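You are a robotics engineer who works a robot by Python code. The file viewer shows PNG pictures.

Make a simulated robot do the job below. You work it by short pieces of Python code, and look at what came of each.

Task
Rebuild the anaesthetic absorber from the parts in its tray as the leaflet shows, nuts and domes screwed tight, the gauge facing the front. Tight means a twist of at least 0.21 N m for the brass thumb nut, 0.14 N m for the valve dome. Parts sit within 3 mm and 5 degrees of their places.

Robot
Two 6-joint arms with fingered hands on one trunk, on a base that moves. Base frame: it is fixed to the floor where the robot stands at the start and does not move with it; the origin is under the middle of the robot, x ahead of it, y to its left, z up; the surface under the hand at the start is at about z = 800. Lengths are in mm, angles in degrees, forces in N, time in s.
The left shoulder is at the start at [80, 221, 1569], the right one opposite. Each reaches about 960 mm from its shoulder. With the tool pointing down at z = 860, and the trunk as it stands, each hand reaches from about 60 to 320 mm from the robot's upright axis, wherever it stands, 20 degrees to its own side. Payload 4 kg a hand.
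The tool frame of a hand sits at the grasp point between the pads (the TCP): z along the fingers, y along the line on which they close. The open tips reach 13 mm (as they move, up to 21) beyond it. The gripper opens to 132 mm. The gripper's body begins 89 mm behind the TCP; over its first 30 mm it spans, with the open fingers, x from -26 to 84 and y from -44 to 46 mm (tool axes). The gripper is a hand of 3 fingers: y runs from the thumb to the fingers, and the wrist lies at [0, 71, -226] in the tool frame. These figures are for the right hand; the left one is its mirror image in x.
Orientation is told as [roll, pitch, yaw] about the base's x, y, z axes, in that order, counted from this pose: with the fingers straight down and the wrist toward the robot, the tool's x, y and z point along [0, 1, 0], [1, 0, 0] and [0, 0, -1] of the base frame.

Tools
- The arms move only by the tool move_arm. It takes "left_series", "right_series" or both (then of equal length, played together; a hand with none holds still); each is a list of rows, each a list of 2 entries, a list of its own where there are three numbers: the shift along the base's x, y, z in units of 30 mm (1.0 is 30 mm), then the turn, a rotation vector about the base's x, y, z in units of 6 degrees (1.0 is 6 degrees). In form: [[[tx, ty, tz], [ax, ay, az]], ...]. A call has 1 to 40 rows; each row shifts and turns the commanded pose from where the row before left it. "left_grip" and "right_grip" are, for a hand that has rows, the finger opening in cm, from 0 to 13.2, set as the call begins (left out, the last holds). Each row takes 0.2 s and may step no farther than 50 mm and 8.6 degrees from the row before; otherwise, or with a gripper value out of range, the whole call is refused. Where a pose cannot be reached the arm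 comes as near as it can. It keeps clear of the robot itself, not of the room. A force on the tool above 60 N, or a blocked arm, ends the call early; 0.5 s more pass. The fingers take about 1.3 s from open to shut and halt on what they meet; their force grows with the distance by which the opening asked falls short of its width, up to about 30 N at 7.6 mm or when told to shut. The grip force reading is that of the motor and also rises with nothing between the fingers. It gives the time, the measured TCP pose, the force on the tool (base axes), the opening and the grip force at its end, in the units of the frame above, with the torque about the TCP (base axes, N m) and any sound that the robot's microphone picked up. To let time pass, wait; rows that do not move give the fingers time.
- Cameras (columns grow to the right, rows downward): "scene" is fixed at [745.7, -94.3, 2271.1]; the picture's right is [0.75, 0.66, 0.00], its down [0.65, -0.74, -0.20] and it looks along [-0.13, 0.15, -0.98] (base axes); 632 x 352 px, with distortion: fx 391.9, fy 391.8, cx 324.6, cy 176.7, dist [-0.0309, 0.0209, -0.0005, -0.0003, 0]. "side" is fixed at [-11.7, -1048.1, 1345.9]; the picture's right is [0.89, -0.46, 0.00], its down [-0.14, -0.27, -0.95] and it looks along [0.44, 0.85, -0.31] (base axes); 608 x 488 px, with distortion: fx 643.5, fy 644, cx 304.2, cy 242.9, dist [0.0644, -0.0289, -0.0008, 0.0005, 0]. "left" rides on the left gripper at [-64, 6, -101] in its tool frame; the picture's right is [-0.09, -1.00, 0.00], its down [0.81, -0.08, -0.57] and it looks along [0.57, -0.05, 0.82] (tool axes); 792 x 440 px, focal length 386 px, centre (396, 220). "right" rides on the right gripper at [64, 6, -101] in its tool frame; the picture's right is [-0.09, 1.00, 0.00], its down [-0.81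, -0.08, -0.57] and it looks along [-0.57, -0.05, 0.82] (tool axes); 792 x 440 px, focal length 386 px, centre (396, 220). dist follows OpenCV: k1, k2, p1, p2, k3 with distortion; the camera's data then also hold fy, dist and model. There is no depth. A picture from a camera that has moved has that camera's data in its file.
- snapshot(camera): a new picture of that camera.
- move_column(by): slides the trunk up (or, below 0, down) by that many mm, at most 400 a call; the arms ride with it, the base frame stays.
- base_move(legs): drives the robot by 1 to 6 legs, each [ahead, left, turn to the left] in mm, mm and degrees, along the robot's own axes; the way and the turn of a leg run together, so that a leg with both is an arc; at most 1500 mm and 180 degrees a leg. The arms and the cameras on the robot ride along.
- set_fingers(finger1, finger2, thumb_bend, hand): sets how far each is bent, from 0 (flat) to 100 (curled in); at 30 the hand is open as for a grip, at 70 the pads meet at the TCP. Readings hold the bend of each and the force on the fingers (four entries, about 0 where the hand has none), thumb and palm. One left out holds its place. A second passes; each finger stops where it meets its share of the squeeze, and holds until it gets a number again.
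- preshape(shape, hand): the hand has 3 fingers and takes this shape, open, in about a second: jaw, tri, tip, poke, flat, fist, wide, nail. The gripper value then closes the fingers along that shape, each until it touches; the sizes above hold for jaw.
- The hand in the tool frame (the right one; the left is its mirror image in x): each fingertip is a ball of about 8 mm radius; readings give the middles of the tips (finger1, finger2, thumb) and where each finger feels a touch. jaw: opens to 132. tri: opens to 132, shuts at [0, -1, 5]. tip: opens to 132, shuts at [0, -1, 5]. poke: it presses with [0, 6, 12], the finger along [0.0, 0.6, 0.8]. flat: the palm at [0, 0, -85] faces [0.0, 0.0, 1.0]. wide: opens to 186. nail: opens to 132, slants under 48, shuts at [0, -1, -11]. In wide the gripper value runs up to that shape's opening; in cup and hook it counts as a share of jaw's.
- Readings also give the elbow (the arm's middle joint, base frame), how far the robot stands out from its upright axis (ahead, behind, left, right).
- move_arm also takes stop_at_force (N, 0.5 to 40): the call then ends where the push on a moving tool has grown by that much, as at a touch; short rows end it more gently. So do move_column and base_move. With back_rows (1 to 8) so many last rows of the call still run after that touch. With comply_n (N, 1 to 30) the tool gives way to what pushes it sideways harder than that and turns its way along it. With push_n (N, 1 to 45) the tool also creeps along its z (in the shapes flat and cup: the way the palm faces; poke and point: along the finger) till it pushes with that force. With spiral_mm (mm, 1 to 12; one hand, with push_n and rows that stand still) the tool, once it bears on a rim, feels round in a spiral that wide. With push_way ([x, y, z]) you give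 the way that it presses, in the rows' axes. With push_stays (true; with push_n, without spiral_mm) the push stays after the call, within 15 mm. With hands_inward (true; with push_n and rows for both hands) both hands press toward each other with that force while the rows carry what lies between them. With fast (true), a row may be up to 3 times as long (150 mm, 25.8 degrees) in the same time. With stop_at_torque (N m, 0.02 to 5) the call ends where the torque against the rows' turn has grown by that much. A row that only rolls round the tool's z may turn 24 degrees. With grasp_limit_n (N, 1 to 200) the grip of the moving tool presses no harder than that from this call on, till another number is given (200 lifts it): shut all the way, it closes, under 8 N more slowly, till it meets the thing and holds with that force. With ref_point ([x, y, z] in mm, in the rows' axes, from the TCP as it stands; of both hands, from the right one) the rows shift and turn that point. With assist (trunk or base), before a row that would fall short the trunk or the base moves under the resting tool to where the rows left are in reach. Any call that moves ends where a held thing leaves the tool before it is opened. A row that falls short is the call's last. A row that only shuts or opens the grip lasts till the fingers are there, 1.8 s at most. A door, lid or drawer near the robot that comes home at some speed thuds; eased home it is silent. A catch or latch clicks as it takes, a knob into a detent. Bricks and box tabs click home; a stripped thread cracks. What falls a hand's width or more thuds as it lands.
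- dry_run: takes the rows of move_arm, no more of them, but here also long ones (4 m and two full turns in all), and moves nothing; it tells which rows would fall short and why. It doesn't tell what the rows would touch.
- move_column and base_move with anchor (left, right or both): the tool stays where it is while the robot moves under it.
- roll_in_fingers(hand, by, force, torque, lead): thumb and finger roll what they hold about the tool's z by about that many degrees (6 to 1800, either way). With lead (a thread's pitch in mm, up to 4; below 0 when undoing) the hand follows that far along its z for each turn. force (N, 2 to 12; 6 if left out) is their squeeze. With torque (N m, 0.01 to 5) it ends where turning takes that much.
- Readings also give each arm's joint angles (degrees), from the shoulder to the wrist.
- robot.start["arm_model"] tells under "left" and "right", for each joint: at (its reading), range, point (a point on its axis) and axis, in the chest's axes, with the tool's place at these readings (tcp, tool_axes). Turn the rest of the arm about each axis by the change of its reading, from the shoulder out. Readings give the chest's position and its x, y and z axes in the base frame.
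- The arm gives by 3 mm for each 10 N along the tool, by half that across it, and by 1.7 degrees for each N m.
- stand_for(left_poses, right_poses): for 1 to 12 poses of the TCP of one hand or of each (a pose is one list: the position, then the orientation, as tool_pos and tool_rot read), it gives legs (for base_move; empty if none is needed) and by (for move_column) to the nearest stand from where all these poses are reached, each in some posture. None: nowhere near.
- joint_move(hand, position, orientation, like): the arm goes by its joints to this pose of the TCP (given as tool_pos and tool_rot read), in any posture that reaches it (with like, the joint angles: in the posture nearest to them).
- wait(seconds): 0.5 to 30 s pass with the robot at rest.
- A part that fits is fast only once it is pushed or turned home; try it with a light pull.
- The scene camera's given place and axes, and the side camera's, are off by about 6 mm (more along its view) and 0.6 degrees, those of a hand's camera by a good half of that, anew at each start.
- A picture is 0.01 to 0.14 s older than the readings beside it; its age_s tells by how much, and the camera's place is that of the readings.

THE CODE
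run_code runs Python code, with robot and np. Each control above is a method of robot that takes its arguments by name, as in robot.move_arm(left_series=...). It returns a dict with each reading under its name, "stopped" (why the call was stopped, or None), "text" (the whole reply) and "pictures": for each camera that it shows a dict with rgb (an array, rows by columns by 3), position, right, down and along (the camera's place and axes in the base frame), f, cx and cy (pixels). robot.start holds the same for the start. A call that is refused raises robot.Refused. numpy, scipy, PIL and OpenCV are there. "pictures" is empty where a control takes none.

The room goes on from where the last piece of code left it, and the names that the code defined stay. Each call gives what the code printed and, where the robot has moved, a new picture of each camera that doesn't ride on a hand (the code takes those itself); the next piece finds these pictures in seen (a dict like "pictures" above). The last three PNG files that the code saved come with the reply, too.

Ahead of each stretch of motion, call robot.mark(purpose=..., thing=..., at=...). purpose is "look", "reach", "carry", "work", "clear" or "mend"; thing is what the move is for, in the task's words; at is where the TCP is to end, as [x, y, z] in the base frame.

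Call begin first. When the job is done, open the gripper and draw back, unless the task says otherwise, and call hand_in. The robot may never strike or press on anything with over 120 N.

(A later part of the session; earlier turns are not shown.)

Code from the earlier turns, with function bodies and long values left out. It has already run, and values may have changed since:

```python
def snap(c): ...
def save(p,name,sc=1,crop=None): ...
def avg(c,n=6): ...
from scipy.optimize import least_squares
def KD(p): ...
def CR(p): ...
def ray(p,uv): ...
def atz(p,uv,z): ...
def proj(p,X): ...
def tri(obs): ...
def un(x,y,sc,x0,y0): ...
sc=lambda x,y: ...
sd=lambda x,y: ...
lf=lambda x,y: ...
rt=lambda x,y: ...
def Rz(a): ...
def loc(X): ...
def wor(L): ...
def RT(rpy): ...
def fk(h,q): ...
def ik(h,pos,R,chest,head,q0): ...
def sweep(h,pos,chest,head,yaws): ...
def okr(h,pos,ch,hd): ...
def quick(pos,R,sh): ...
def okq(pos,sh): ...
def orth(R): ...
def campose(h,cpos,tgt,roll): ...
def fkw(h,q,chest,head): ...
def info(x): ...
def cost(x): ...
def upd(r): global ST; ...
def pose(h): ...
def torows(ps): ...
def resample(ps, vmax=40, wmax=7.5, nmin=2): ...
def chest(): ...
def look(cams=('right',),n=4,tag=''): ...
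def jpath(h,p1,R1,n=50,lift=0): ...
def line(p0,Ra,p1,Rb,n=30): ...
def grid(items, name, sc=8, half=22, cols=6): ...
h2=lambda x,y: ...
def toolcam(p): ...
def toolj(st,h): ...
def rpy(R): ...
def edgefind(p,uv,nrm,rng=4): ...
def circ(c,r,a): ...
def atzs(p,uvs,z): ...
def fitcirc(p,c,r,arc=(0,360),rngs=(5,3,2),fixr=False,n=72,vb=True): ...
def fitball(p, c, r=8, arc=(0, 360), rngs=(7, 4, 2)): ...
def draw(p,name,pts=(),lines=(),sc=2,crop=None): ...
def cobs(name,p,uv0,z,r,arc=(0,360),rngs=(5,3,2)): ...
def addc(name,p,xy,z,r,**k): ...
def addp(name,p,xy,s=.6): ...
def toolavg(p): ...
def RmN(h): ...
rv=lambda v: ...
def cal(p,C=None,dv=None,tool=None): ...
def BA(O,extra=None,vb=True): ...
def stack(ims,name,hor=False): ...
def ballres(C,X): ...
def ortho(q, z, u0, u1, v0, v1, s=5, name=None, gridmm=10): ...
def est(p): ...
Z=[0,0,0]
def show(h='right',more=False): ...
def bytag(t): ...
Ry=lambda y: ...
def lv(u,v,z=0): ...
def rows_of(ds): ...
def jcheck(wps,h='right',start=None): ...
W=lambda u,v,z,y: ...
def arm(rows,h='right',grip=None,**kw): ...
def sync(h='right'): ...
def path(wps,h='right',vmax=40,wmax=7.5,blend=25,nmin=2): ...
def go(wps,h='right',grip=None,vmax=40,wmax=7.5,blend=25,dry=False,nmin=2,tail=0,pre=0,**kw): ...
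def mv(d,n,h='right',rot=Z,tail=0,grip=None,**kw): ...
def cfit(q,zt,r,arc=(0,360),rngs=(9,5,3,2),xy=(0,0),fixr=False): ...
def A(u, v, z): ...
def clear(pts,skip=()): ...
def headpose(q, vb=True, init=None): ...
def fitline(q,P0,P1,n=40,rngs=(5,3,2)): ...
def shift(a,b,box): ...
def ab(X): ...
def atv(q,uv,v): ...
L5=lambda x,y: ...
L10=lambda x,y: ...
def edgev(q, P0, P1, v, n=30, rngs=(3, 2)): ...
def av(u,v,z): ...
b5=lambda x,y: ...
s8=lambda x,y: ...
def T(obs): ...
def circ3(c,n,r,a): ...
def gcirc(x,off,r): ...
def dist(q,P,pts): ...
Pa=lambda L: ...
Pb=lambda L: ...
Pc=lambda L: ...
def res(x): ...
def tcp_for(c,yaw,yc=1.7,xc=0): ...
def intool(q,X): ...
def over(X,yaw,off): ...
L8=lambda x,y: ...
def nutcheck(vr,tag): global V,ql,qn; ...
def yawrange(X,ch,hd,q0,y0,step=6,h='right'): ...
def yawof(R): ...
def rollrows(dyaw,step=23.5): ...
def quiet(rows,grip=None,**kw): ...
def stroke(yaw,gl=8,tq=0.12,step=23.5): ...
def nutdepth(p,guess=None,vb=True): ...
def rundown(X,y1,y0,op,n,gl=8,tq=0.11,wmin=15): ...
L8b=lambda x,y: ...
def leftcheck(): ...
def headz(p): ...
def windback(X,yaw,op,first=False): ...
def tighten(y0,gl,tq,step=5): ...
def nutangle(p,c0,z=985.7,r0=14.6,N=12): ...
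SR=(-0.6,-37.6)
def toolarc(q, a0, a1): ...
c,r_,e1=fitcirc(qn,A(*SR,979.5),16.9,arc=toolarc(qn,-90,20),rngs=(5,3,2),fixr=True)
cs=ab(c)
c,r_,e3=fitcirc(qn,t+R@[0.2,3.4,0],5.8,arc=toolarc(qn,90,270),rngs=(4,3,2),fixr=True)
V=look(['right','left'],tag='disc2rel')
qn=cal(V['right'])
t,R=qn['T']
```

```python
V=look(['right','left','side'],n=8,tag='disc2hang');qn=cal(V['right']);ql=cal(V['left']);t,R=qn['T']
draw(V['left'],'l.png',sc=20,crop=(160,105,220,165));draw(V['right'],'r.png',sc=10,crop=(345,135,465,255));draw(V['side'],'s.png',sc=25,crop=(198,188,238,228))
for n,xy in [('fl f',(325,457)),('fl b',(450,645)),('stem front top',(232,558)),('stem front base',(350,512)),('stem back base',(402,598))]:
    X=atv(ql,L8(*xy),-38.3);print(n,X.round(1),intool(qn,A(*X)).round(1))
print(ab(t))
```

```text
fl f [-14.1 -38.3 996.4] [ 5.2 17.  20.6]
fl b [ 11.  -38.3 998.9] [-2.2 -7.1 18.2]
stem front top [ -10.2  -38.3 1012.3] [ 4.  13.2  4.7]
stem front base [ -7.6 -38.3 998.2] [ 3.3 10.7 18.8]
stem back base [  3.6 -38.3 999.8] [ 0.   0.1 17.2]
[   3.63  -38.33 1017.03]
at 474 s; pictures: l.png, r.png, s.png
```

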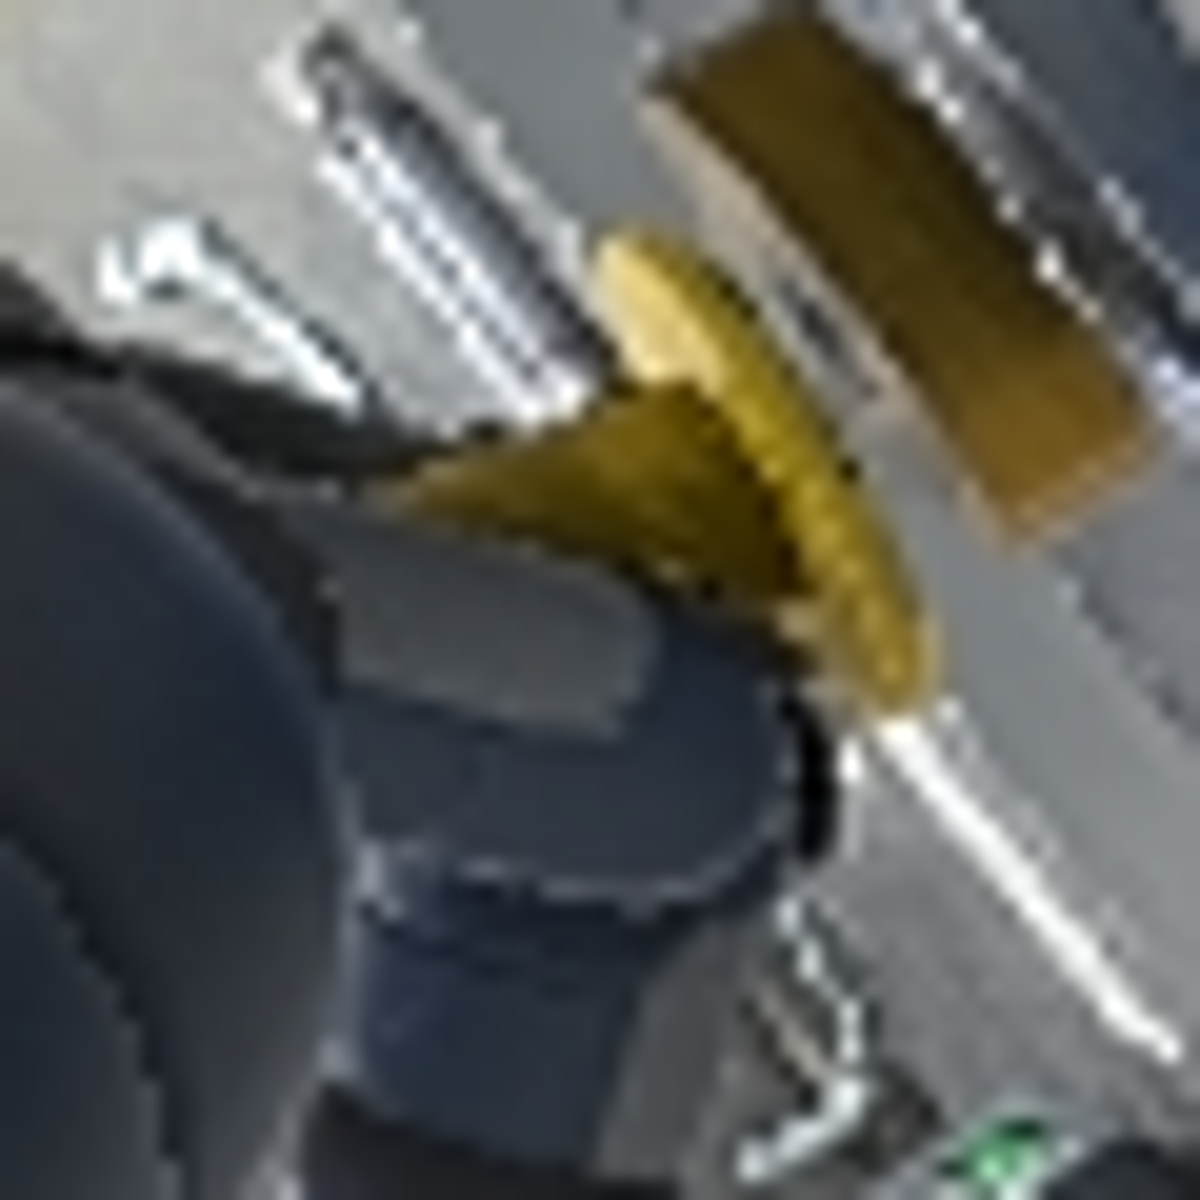

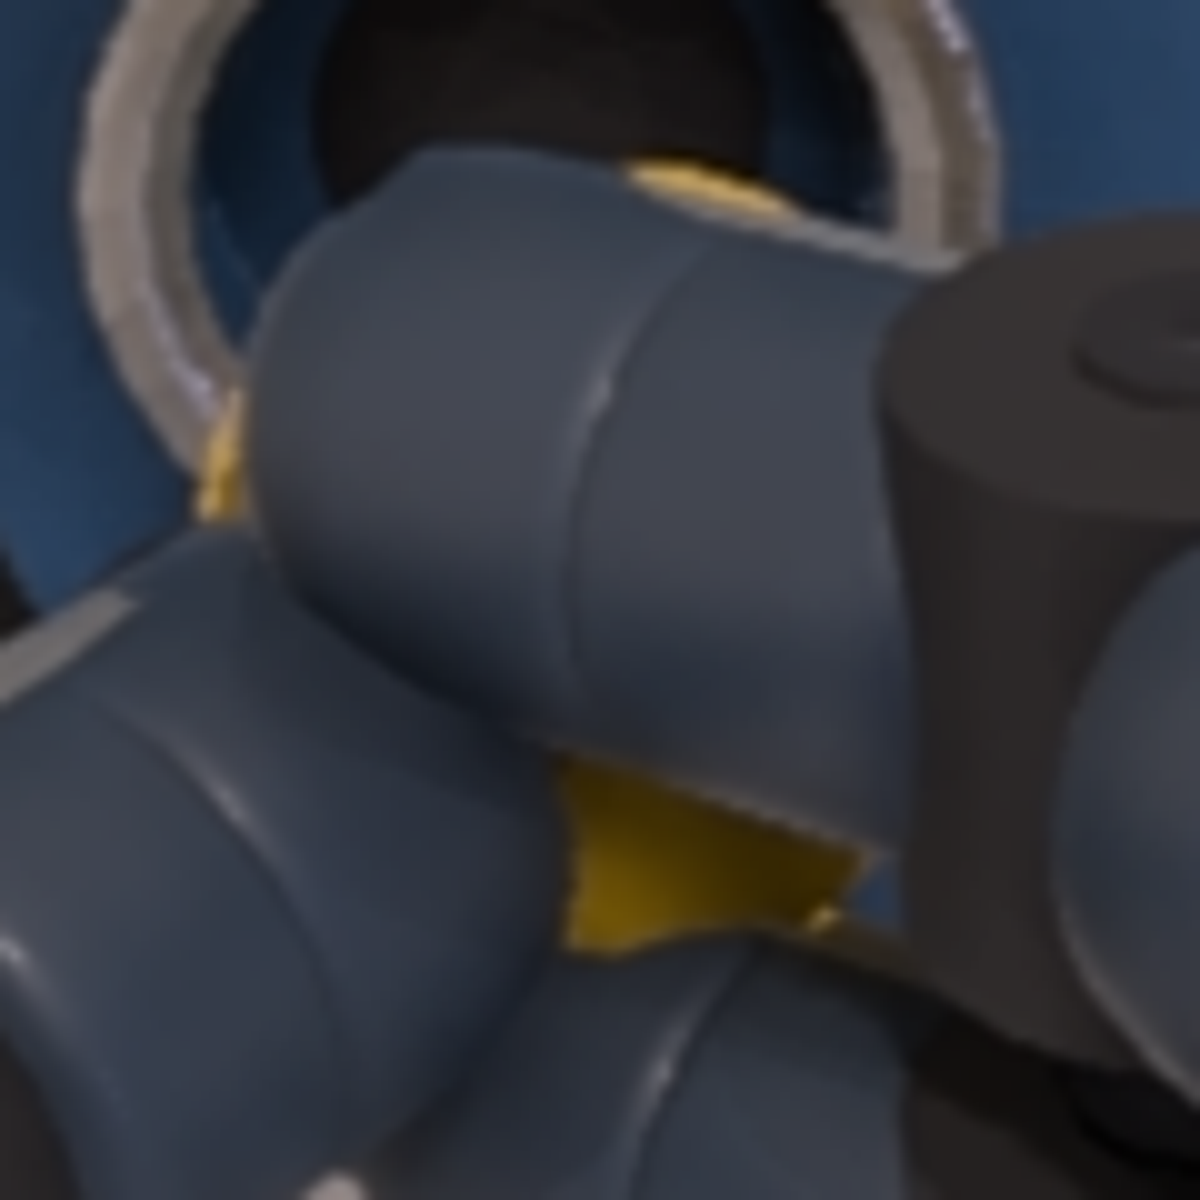

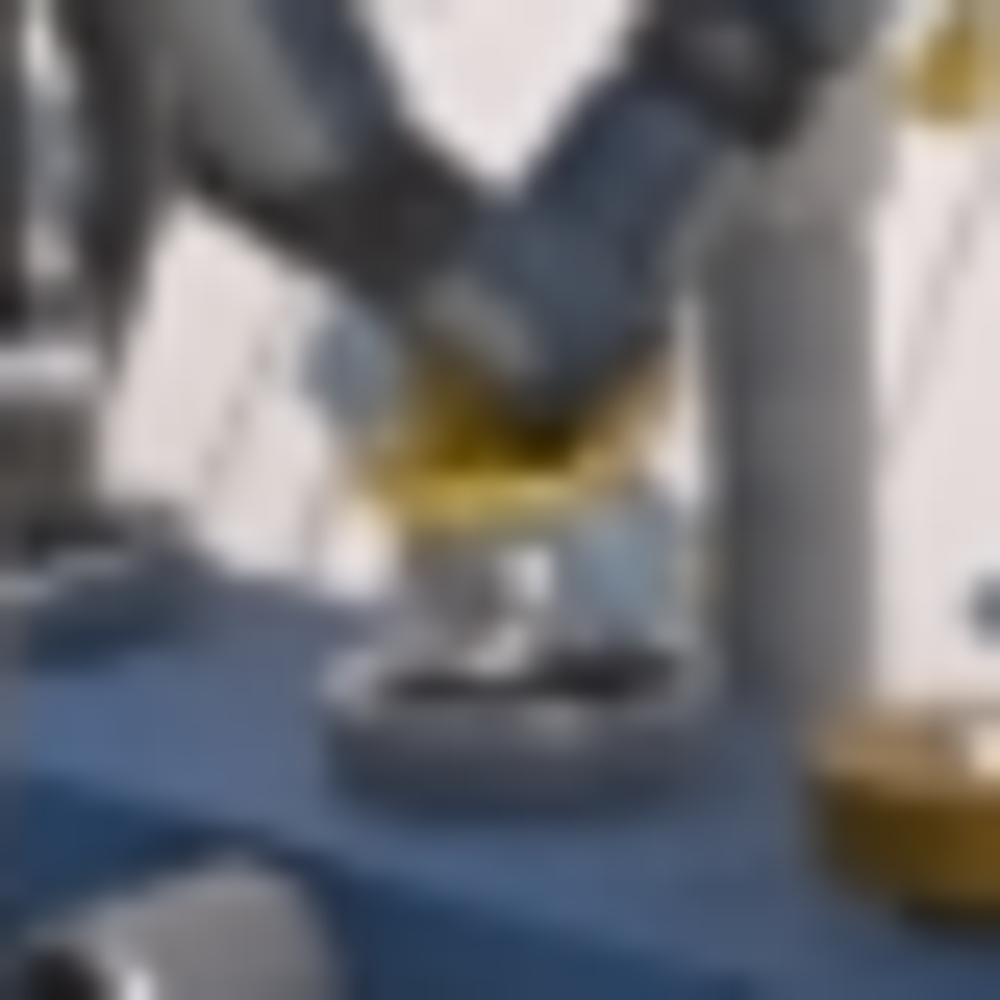

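```python
robot.mark(purpose='mend',thing='yellow valve disc',at=(pose('right')[0]-[0,0,24]).round().tolist())
sync()
r=arm(rows_of([av(0,-0.3,-6),[0,0,-6],[0,0,-3]]))
V=look(['right','left'],tag='disc2over2');qn=cal(V['right']);ql=cal(V['left']);t,R=qn['T']
c,r_,e1=fitcirc(qn,A(*SR,979.5),16.9,arc=toolarc(qn,-90,40),rngs=(6,3,2),fixr=True);print('seat in tool',intool(qn,c))
draw(V['left'],'l.png',sc=8,crop=(150,60,290,170));draw(V['right'],'r.png',pts=[e1],sc=8,crop=(335,105,460,245))
```

```text
t 474.9 right pos [ 443.8  241.7 1002.7] loc [   2.68  -37.06 1002.7 ] rot [-0.1, 0.0, -178.2] F [0.5, -0.2, -0.5] T [0.02, -0.03, 0.01] w 0.3 gf 4.9
   q [-48.3, 21.5, 0.0, 99.4, -35.9, -98.9, -128.1] chz 1421.0 tips [[11.6, 3.6, 3.6], [-11.5, 3.1, 4.3], [0.0, -4.1, 2.0]] ff [0.1, 0.0, 0.0, 0.1, 0.0, 0.0] bend [72.0, 72.0, 73.0]
   | right joints allow a turn about the tool's z of: [30.0, -50.0]
  circ c [440.95 240.86 979.5 ] loc [ -0.29 -36.95 979.5 ] r 16.90 n 26 mad 0.08
seat in tool [ 0.93  3.24 23.07]
at 475 s; pictures: scene, side, l.png, r.png
```

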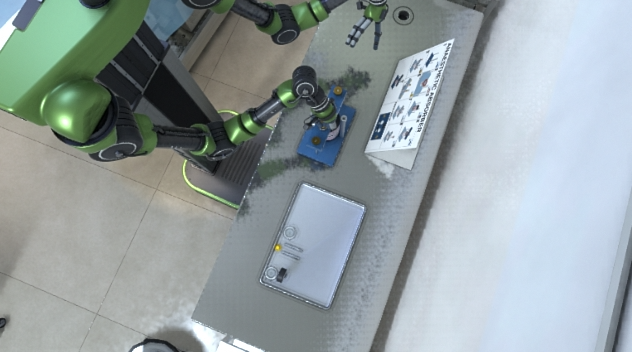

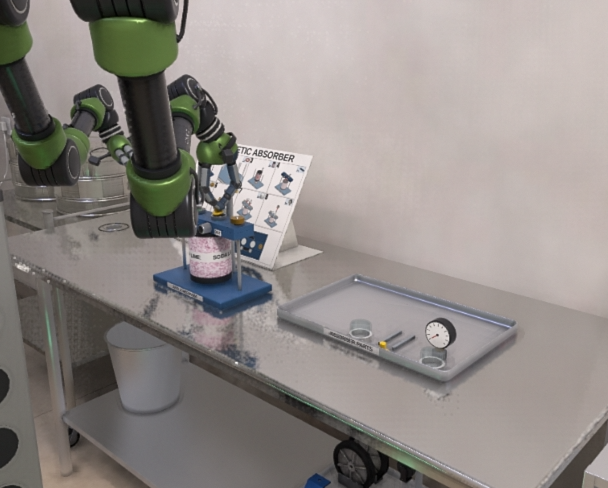

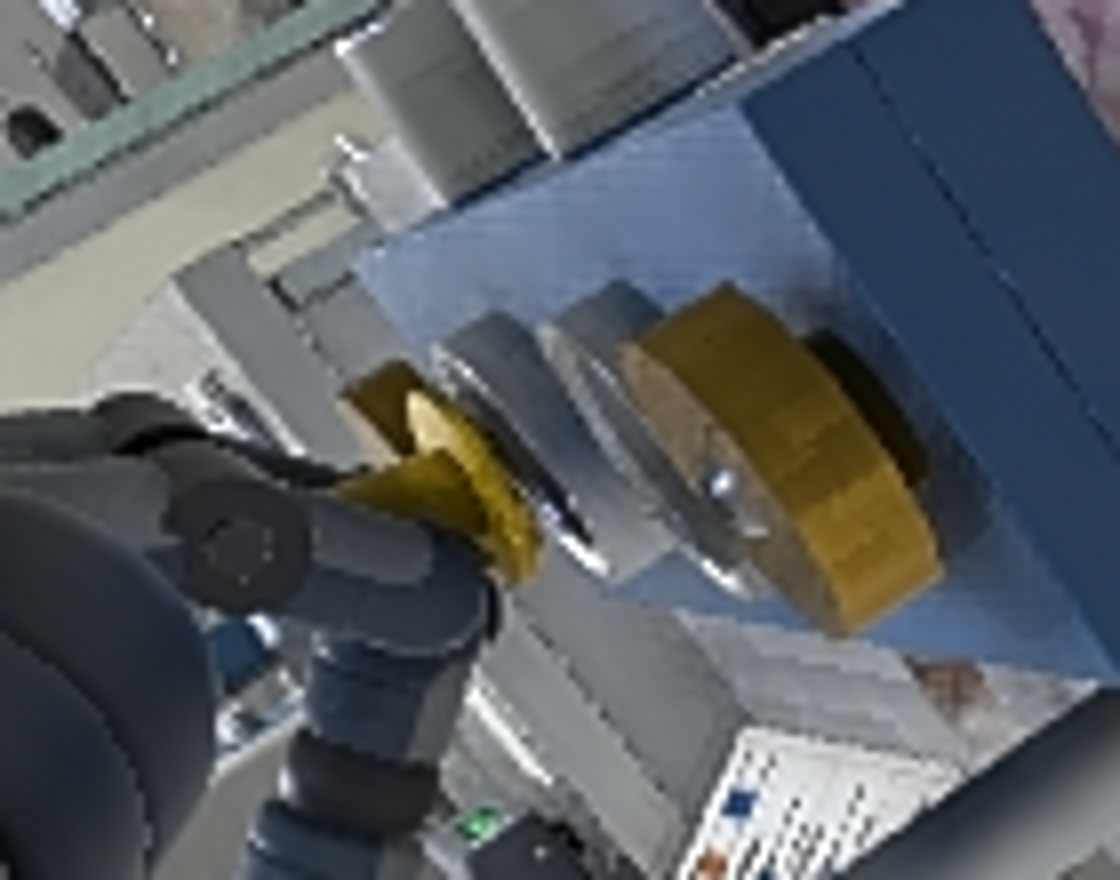

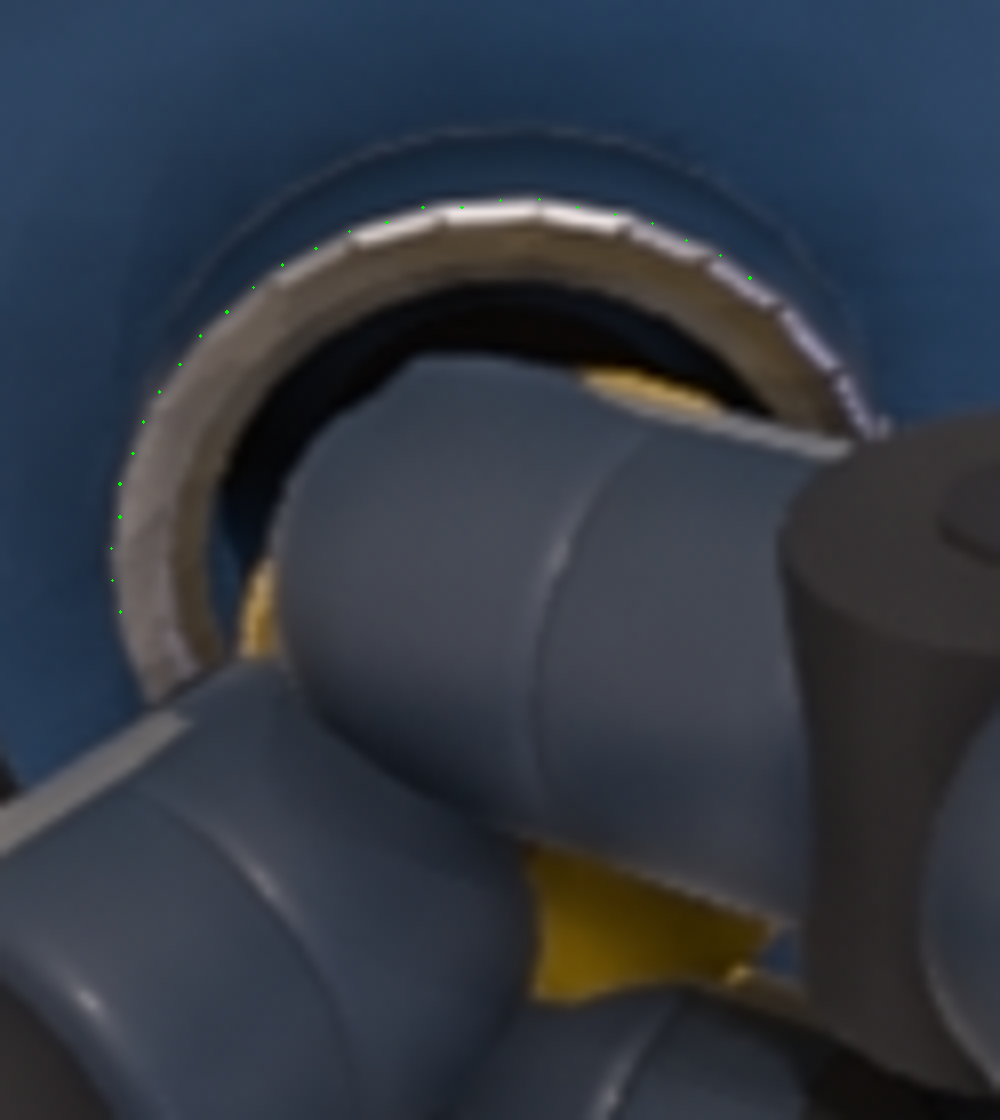

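```python
for n,xy in [('fl f',(412,390)),('fl b',(530,586)),('rim f',(438,350)),('rim b',(612,583))]: print(n,atv(ql,L8(*xy),-37.8).round(1))
pts=[un(x,y,8,335,105) for x,y in [(240,640),(246,595),(262,562),(600,370),(660,378),(720,407)]]
for zt in (18.5,19.5):
    Q=np.array([intool(qn,atz(qn,u,t[2]-zt))[:2] for u in pts]);f=least_squares(lambda x:np.linalg.norm(Q-x,axis=1)-12.5,[0,4]);print(zt,f.x,f.fun.round(2))
```

```text
fl f [-15.4 -37.8 983.4]
fl b [ 10.3 -37.8 986.7]
rim f [-17.6 -37.8 978. ]
rim b [ 15.2 -37.8 978.4]
18.5 [0.39 4.67] [ 0.23  0.08 -0.25 -0.14  0.13  0.09]
19.5 [-0.02  4.57] [ 0.26  0.08 -0.27 -0.16  0.13  0.12]
at 475 s; pictures: none, as the robot has not moved
```

```python
r=arm(rows_of([av(1.0,-0.3,-3.0),[0,0,-2.5],[0,0,-2],[0,0,-2],[0,0,-1.5]]),stop_at_force=2.0)
V=look(['right','left'],tag='disc2in3');draw(V['left'],'a.png',sc=8,crop=(150,60,290,170))
if not r['stopped']:
    r=upd(robot.set_fingers(finger1=61,finger2=74,thumb_bend=61,hand='right'));show()
    V=look(['right','left'],tag='disc2free')
draw(V['left'],'l.png',sc=8,crop=(150,60,290,170));draw(V['right'],'r.png',sc=8,crop=(335,105,460,245))
```

```text
t 476.3 right pos [446.4 243.1 991.9] loc [  5.59 -36.56 991.9 ] rot [-0.1, 0.0, -178.2] F [0.4, 0.5, 0.7] T [0.04, 0.01, 0.0] w 0.3 gf 4.0
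   q [-48.2, 20.8, 0.0, 98.4, -35.8, -97.5, -127.2] chz 1421.1 tips [[11.6, 3.1, 4.3], [-11.5, 3.1, 4.3], [0.0, -4.1, 2.0]] ff [0.0, 0.1, 0.0, 0.0, 0.0, 0.1] bend [72.0, 72.0, 73.0]
   | right joints allow a turn about the tool's z of: [30.0, -50.0]
t 477.6 right pos [446.3 243.2 991.5] loc [  5.52 -36.44 991.5 ] rot [-0.1, 0.0, -178.2] F [0.3, 0.4, 0.2] T [-0.01, 0.0, -0.02] w 14.4 gf 0.1
   q [-48.2, 20.8, 0.0, 98.4, -35.7, -97.5, -127.2] chz 1421.0 tips [[12.9, 10.3, 2.8], [-12.4, 0.6, 0.3], [0.5, -16.9, 3.3]] ff [0.2, 0.0, 0.0, 0.1, 0.0, 0.0] bend [70.0, 74.0, 64.0]
   | right_mean force: [0.1, -0.3, 0.59]
at 478 s; pictures: scene, side, a.png, l.png, r.png
```

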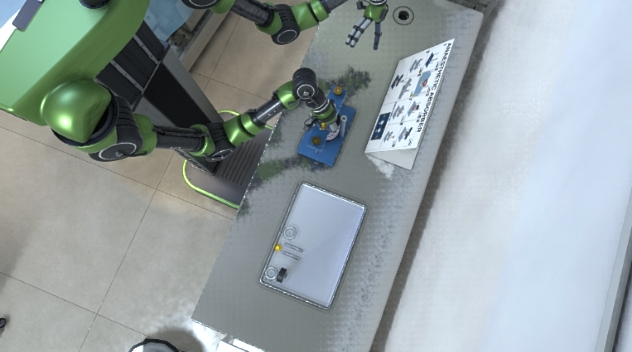

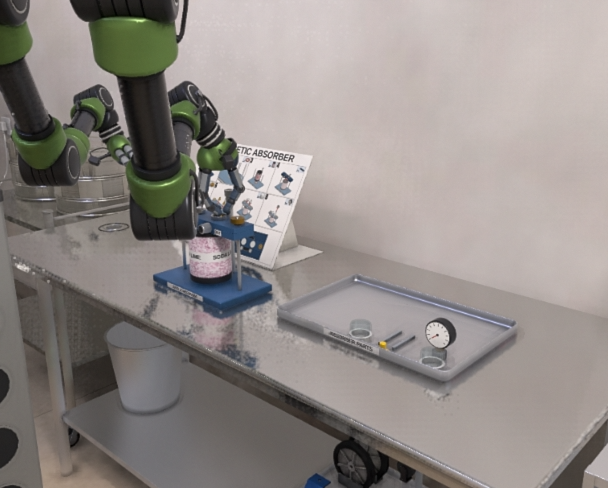

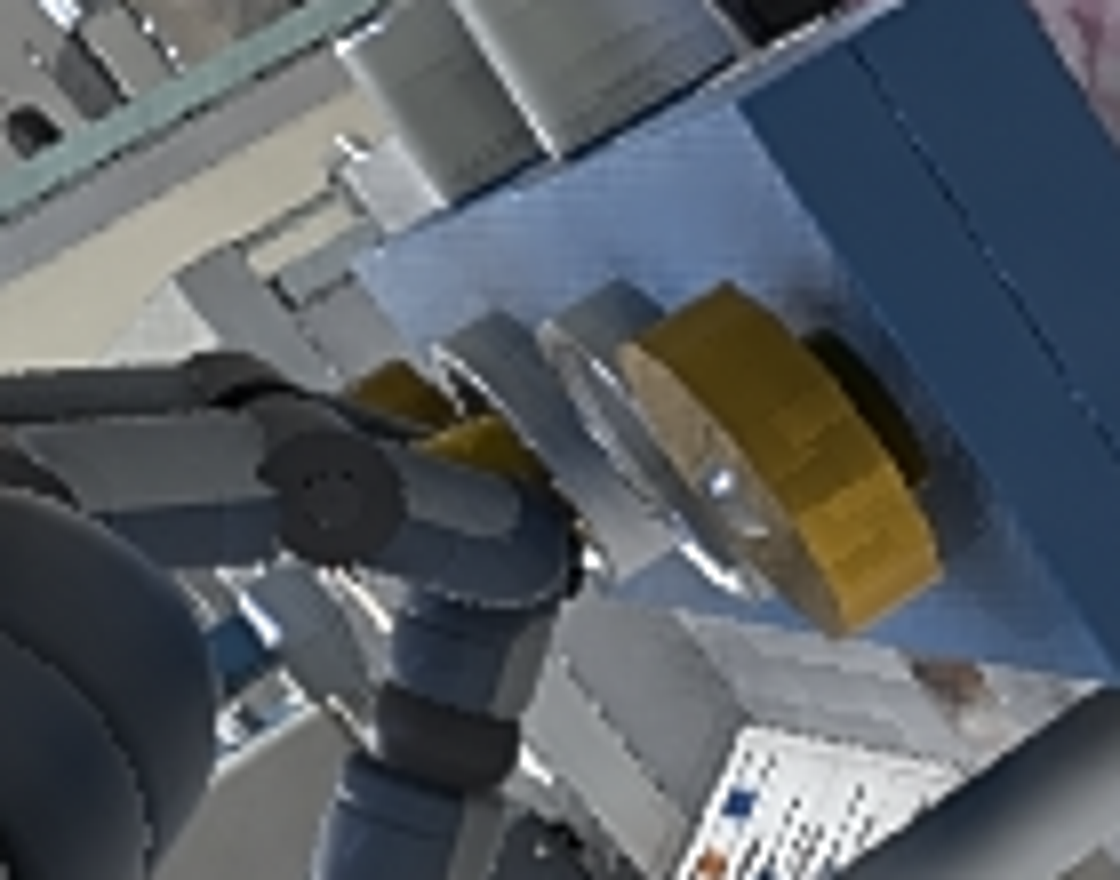

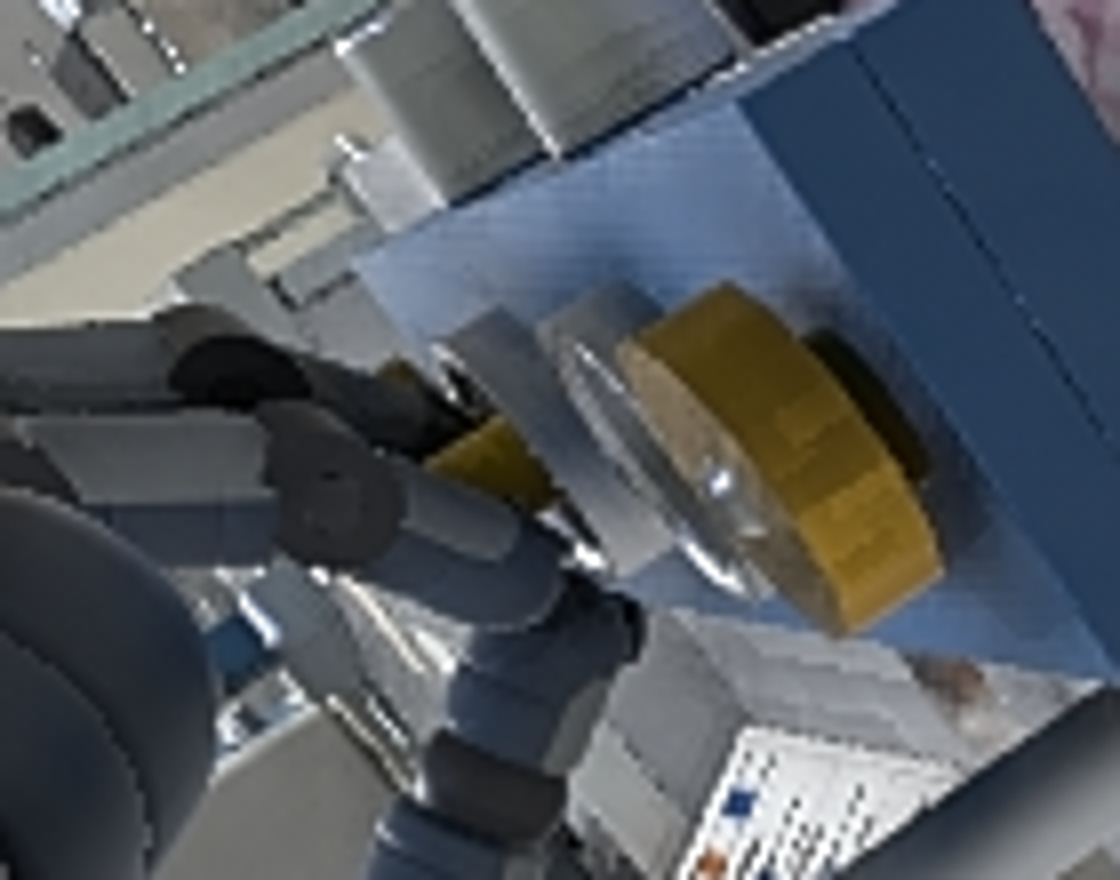

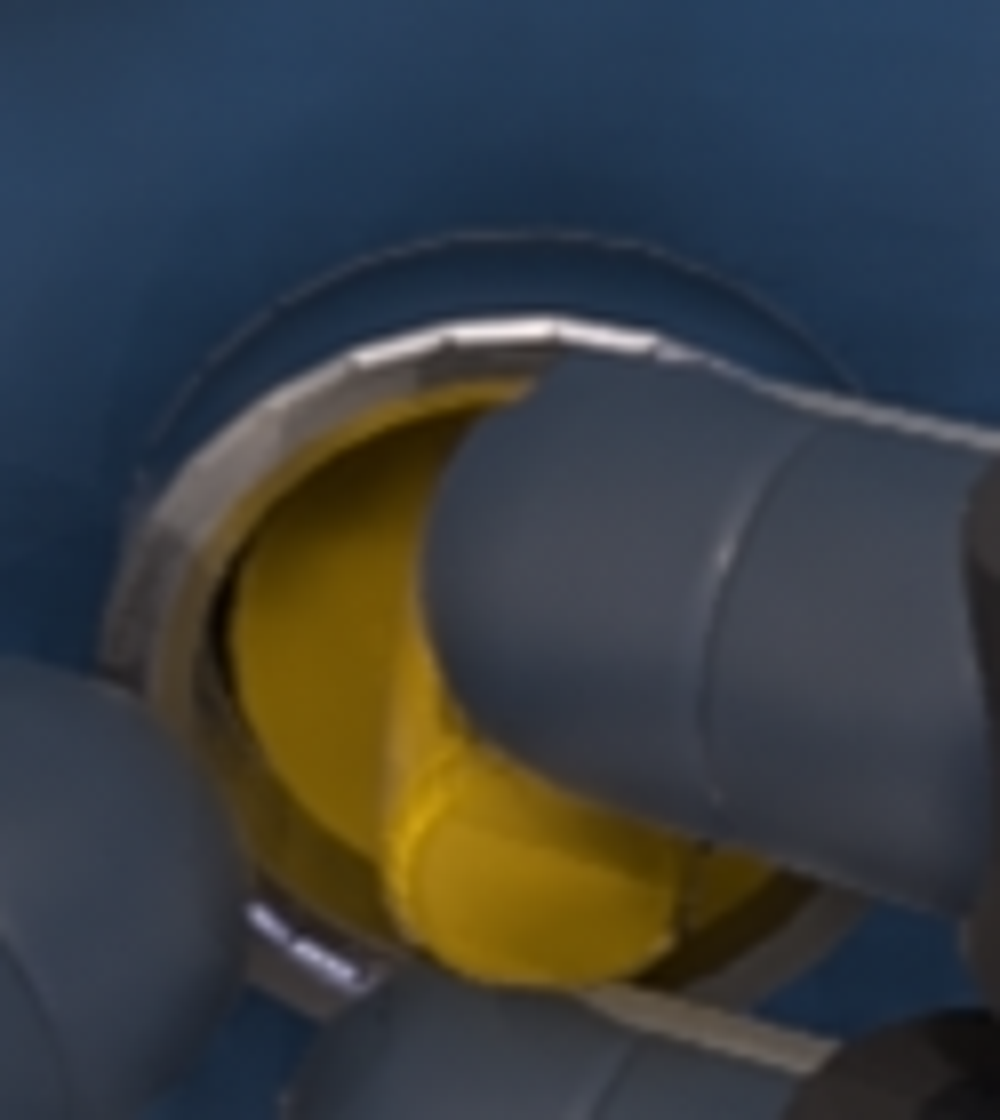

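```python
robot.mark(purpose='clear',thing='yellow valve disc',at=(pose('right')[0]+[0,0,28]).round().tolist())
sync()
r=arm([[Z,Z]]+rows_of([[0,0,4],[0,0,8],[0,0,14]]))
V=look(['right','left'],tag='disc2done');qn=cal(V['right']);ql=cal(V['left'])
c,r_,e1=fitcirc(qn,A(*SR,979.5),16.9,arc=toolarc(qn,-120,60),rngs=(6,3,2),fixr=True);print('seat',ab(c))
c,r_,e2=fitcirc(qn,c+[0,0,11.5],5.8,rngs=(5,3,2),fixr=True);print('stem',ab(c))
draw(V['left'],'l.png',sc=8,crop=(150,60,290,170));draw(V['right'],'r.png',pts=[e1,e2],sc=8,crop=(335,85,460,225))
```

```text
t 479.1 right pos [ 445.   242.2 1016.9] loc [   3.97  -36.97 1016.9 ] rot [-0.1, 0.0, -178.2] F [0.5, 0.2, -0.7] T [0.01, 0.01, 0.01] w 32.6 gf 0.0
   q [-48.1, 22.3, 0.0, 100.7, -36.1, -100.5, -129.5] chz 1421.0 tips [[12.6, 22.4, 5.1], [-12.4, 0.6, 0.3], [-0.3, -24.6, 3.7]] ff [0.1, 0.1, 0.0, 0.0, 0.0, 0.0] bend [61.0, 74.0, 61.0]
   | right joints allow a turn about the tool's z of: [30.0, -40.0]
  circ c [441.22 241.66 979.5 ] loc [  0.22 -36.29 979.5 ] r 16.90 n 36 mad 0.08
seat [ -0.39 -38.59 979.5 ]
  circ c [441.22 240.54 991.  ] loc [ -0.14 -37.34 991.  ] r 5.80 n 69 mad 0.11
stem [ -0.75 -39.64 991.  ]
at 479 s; pictures: scene, side, l.png, r.png
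```

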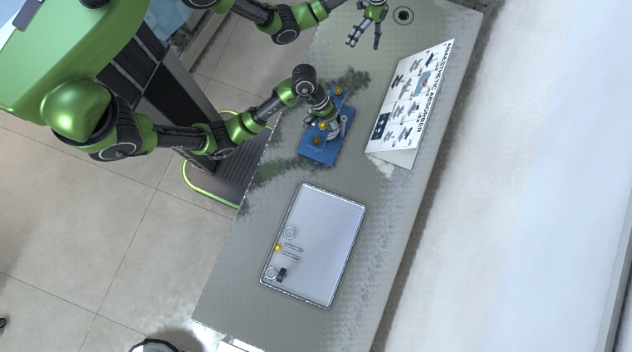

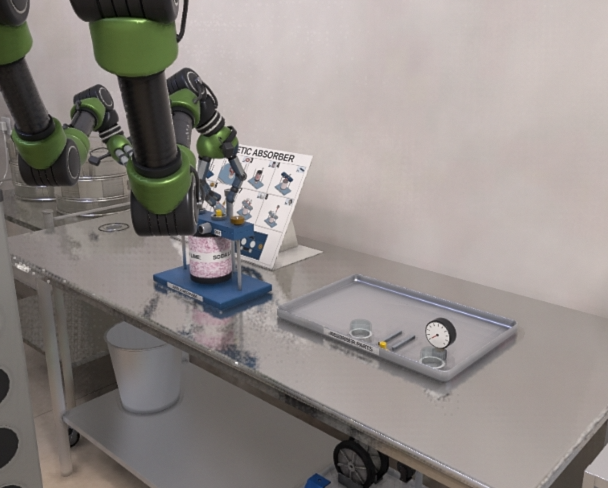

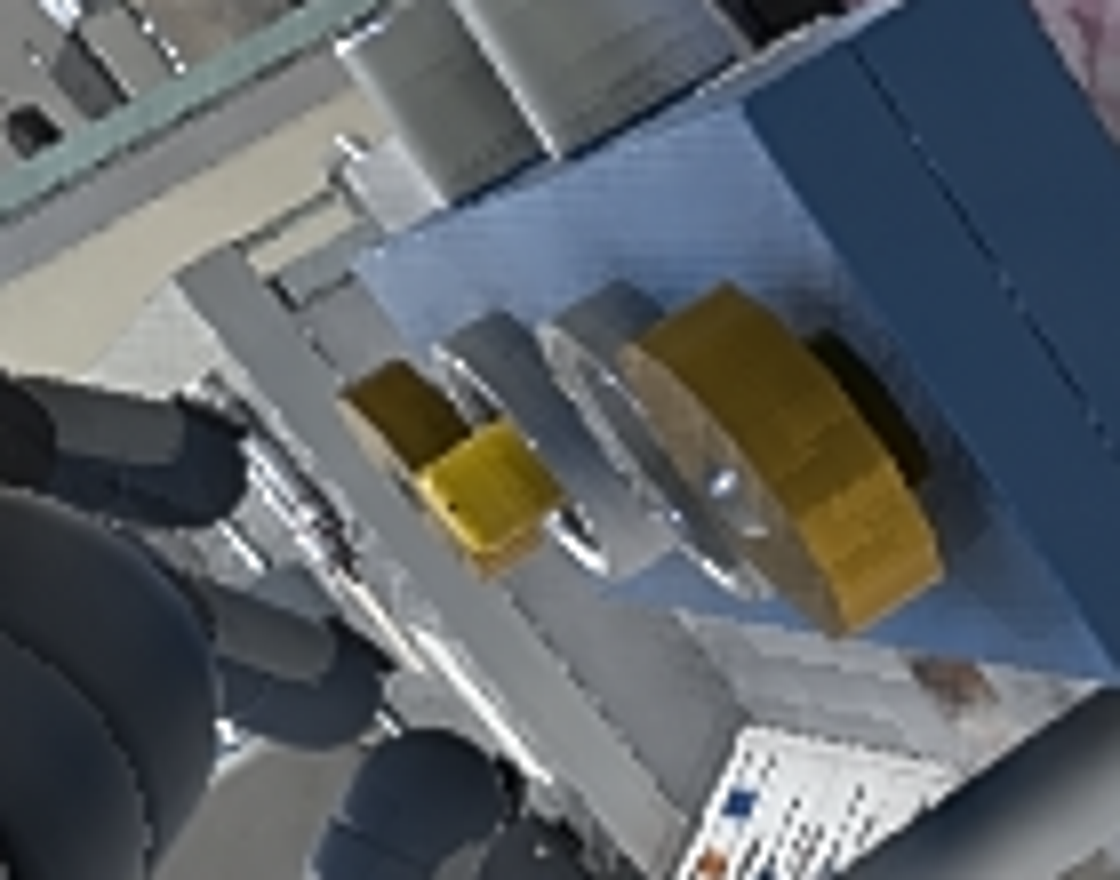

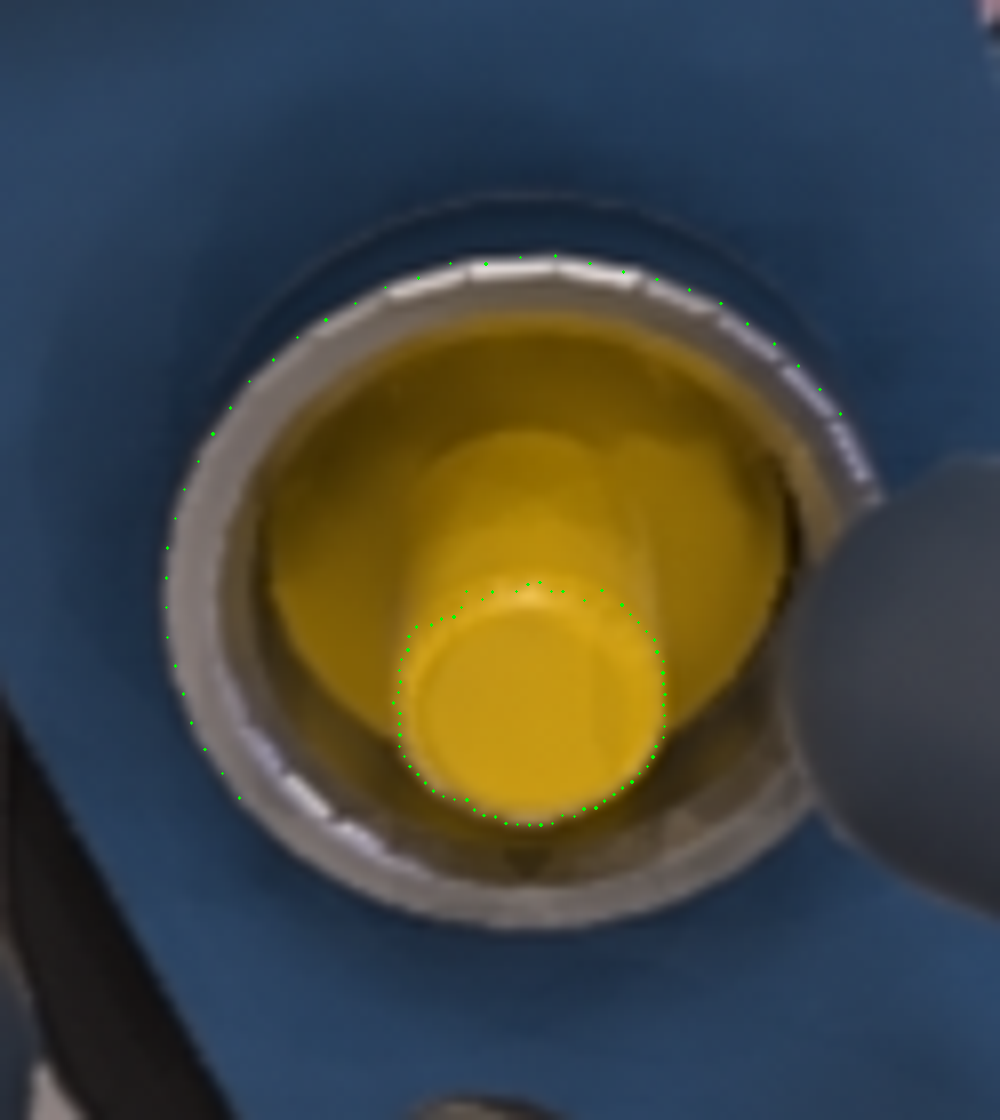

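```python
D1=np.array([8.0,-484.3]);yw=88;t=tcp_for(D1,yw,0.3,6.4)
sync()
wps=[W(5,-150,1020,175),W(12,-330,945,135),W(*(t+[0,8]),880,93),W(*t,846,yw)]
jcheck(wps)
```

```text
[   5. -150. 1020.] [  0.   0. 175.] q [ -38.   14.    0.  114.  -35. -103. -135.] err 0.0 maxj6 103 elbow [-293. -301. 1067.] wrist [ -60. -122. 1246.]
[  12. -330.  945.] [  0.   0. 135.] q [ -17.    4.    0.  112.  -41. -104. -115.] err 0.0 maxj6 104 elbow [-329. -358. 1051.] wrist [ -20. -267. 1171.]
[  14. -479.  880.] [ 0.  0. 93.] q [   4.    8.    0.   97.  -42. -108.  -91.] err 0.0 maxj6 108 elbow [-307. -384. 1055.] wrist [  33. -411. 1106.]
[  14. -487.  846.] [ 0.  0. 88.] q [   5.    8.    0.   91.  -40. -106.  -84.] err 0.0 maxj6 108 elbow [-303. -386. 1056.] wrist [  39. -421. 1072.]
at 479 s; pictures: none, as the robot has not moved
```

```python
robot.mark(purpose='reach',thing='yellow valve disc',at=wor([*t,826]).round().tolist())
r=go(wps,grip=1.9,vmax=42,wmax=8.3,grasp_limit_n=10)
V=look(['right'],tag='disc1near');qn=cal(V['right'])
c,r_,e=fitcirc(qn,wor([*D1,825.3]),5.8,rngs=(8,4,2));print(intool(qn,c))
c,r_,e=fitcirc(qn,wor([*D1,807]),12.5,rngs=(8,4,2),fixr=True);print(intool(qn,c))
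save(V['right'],'r.png',sc=2)
```

```text
t 482.9 right pos [ 596.1 -179.6  848.2] loc [  13.43 -484.92  848.2 ] rot [-0.1, -0.1, 88.3] F [-0.3, -0.6, 0.1] T [0.01, 0.01, -0.01] w 19.9 gf 0.1
   q [5.1, 7.3, 0.0, 92.4, -40.3, -106.7, -84.7] chz 1421.4 tips [[13.2, 17.0, 4.7], [-12.1, 17.3, 5.0], [-0.8, -19.5, 3.6]] ff [0.0, 0.0, 0.0, 0.0, 0.0, 0.1] bend [64.0, 65.0, 64.0]
   | right joints allow a turn about the tool's z of: [10.0, -90.0]
  circ c [ 589.8  -180.82  825.3 ] loc [   7.07 -484.08  825.3 ] r 5.91 n 62 mad 0.10
[ 5.68 -1.2  22.96]
  circ c [ 590.65 -181.12  807.  ] loc [   7.78 -484.63  807.  ] r 12.50 n 57 mad 0.09
[ 4.85 -1.49 41.26]
at 483 s; pictures: scene, side, r.png
```

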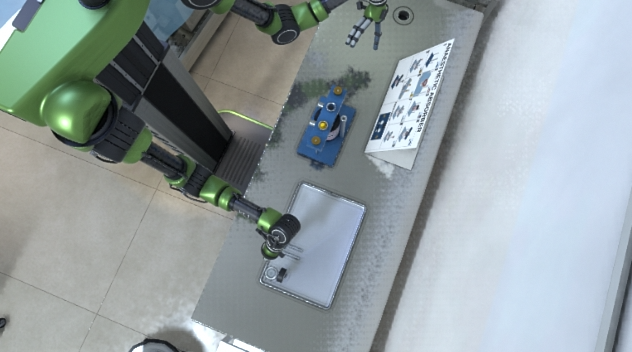

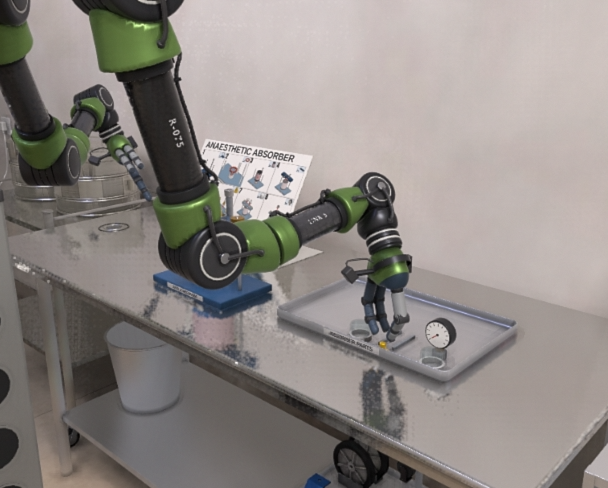

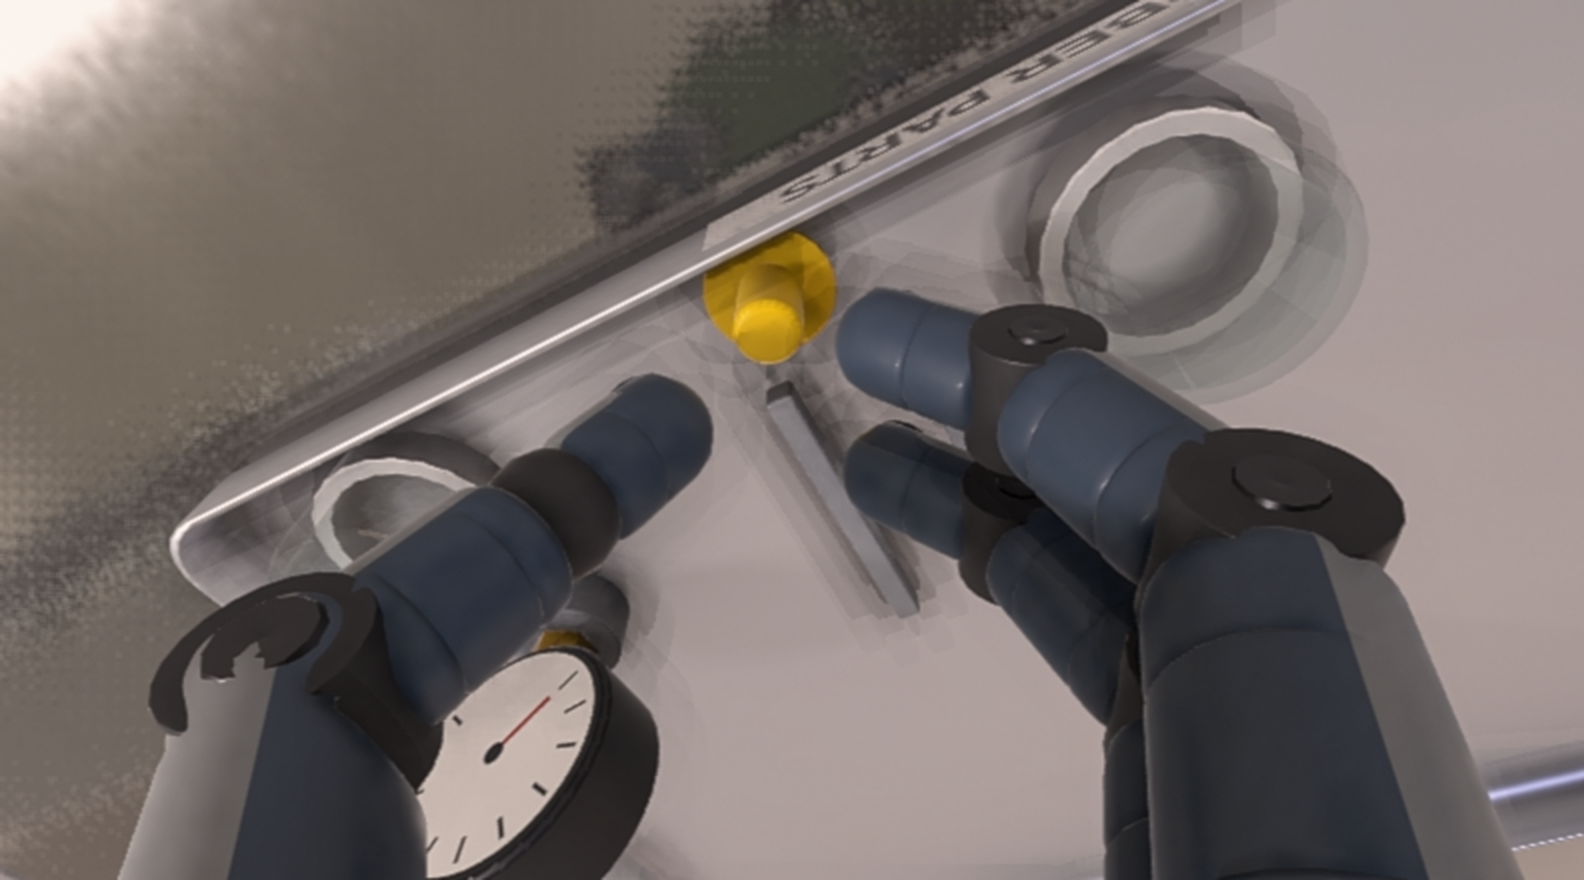

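```python
p,R=pose('right');sync()
d=R[:,1]*(-0.9)+R[:,0]*(-0.6);d[2]=-21.8
r=mv(d,5,stop_at_force=2.0)
V=look(['right'],tag='disc1down');qn=cal(V['right'])
c,r_,e=fitcirc(qn,wor([*D1,825.0]),5.8,rngs=(6,3,2));o=intool(qn,c);print(o)
c,r_,e=fitcirc(qn,wor([*D1,807]),12.5,rngs=(6,3,2),fixr=True);print(intool(qn,c))
save(V['right'],'r.png',sc=2)
```

```text
t 484.4 right pos [ 598.2 -183.5  823.4] loc [  14.18 -489.28  823.4 ] rot [0.0, -0.1, 88.3] F [-1.0, 0.2, 0.0] T [0.01, 0.02, -0.04] w 19.9 gf 0.1
   q [5.5, 7.4, 0.0, 88.3, -39.7, -103.5, -82.5] chz 1421.4 tips [[13.2, 17.0, 4.7], [-12.1, 17.3, 5.0], [-0.8, -19.5, 3.6]] ff [0.1, 0.1, 0.0, 0.0, 0.0, 0.1] bend [64.0, 65.0, 64.0]
   | right joints allow a turn about the tool's z of: [20.0, -90.0]
  circ c [ 589.77 -181.32  825.  ] loc [   6.88 -484.55  825.  ] r 5.88 n 67 mad 0.10
[ 7.9   1.55 -0.8 ]
  circ c [ 591.12 -181.33  807.  ] loc [   8.16 -484.98  807.  ] r 12.50 n 39 mad 0.13
[ 6.54  1.56 17.2 ]
at 484 s; pictures: scene, side, r.png
```

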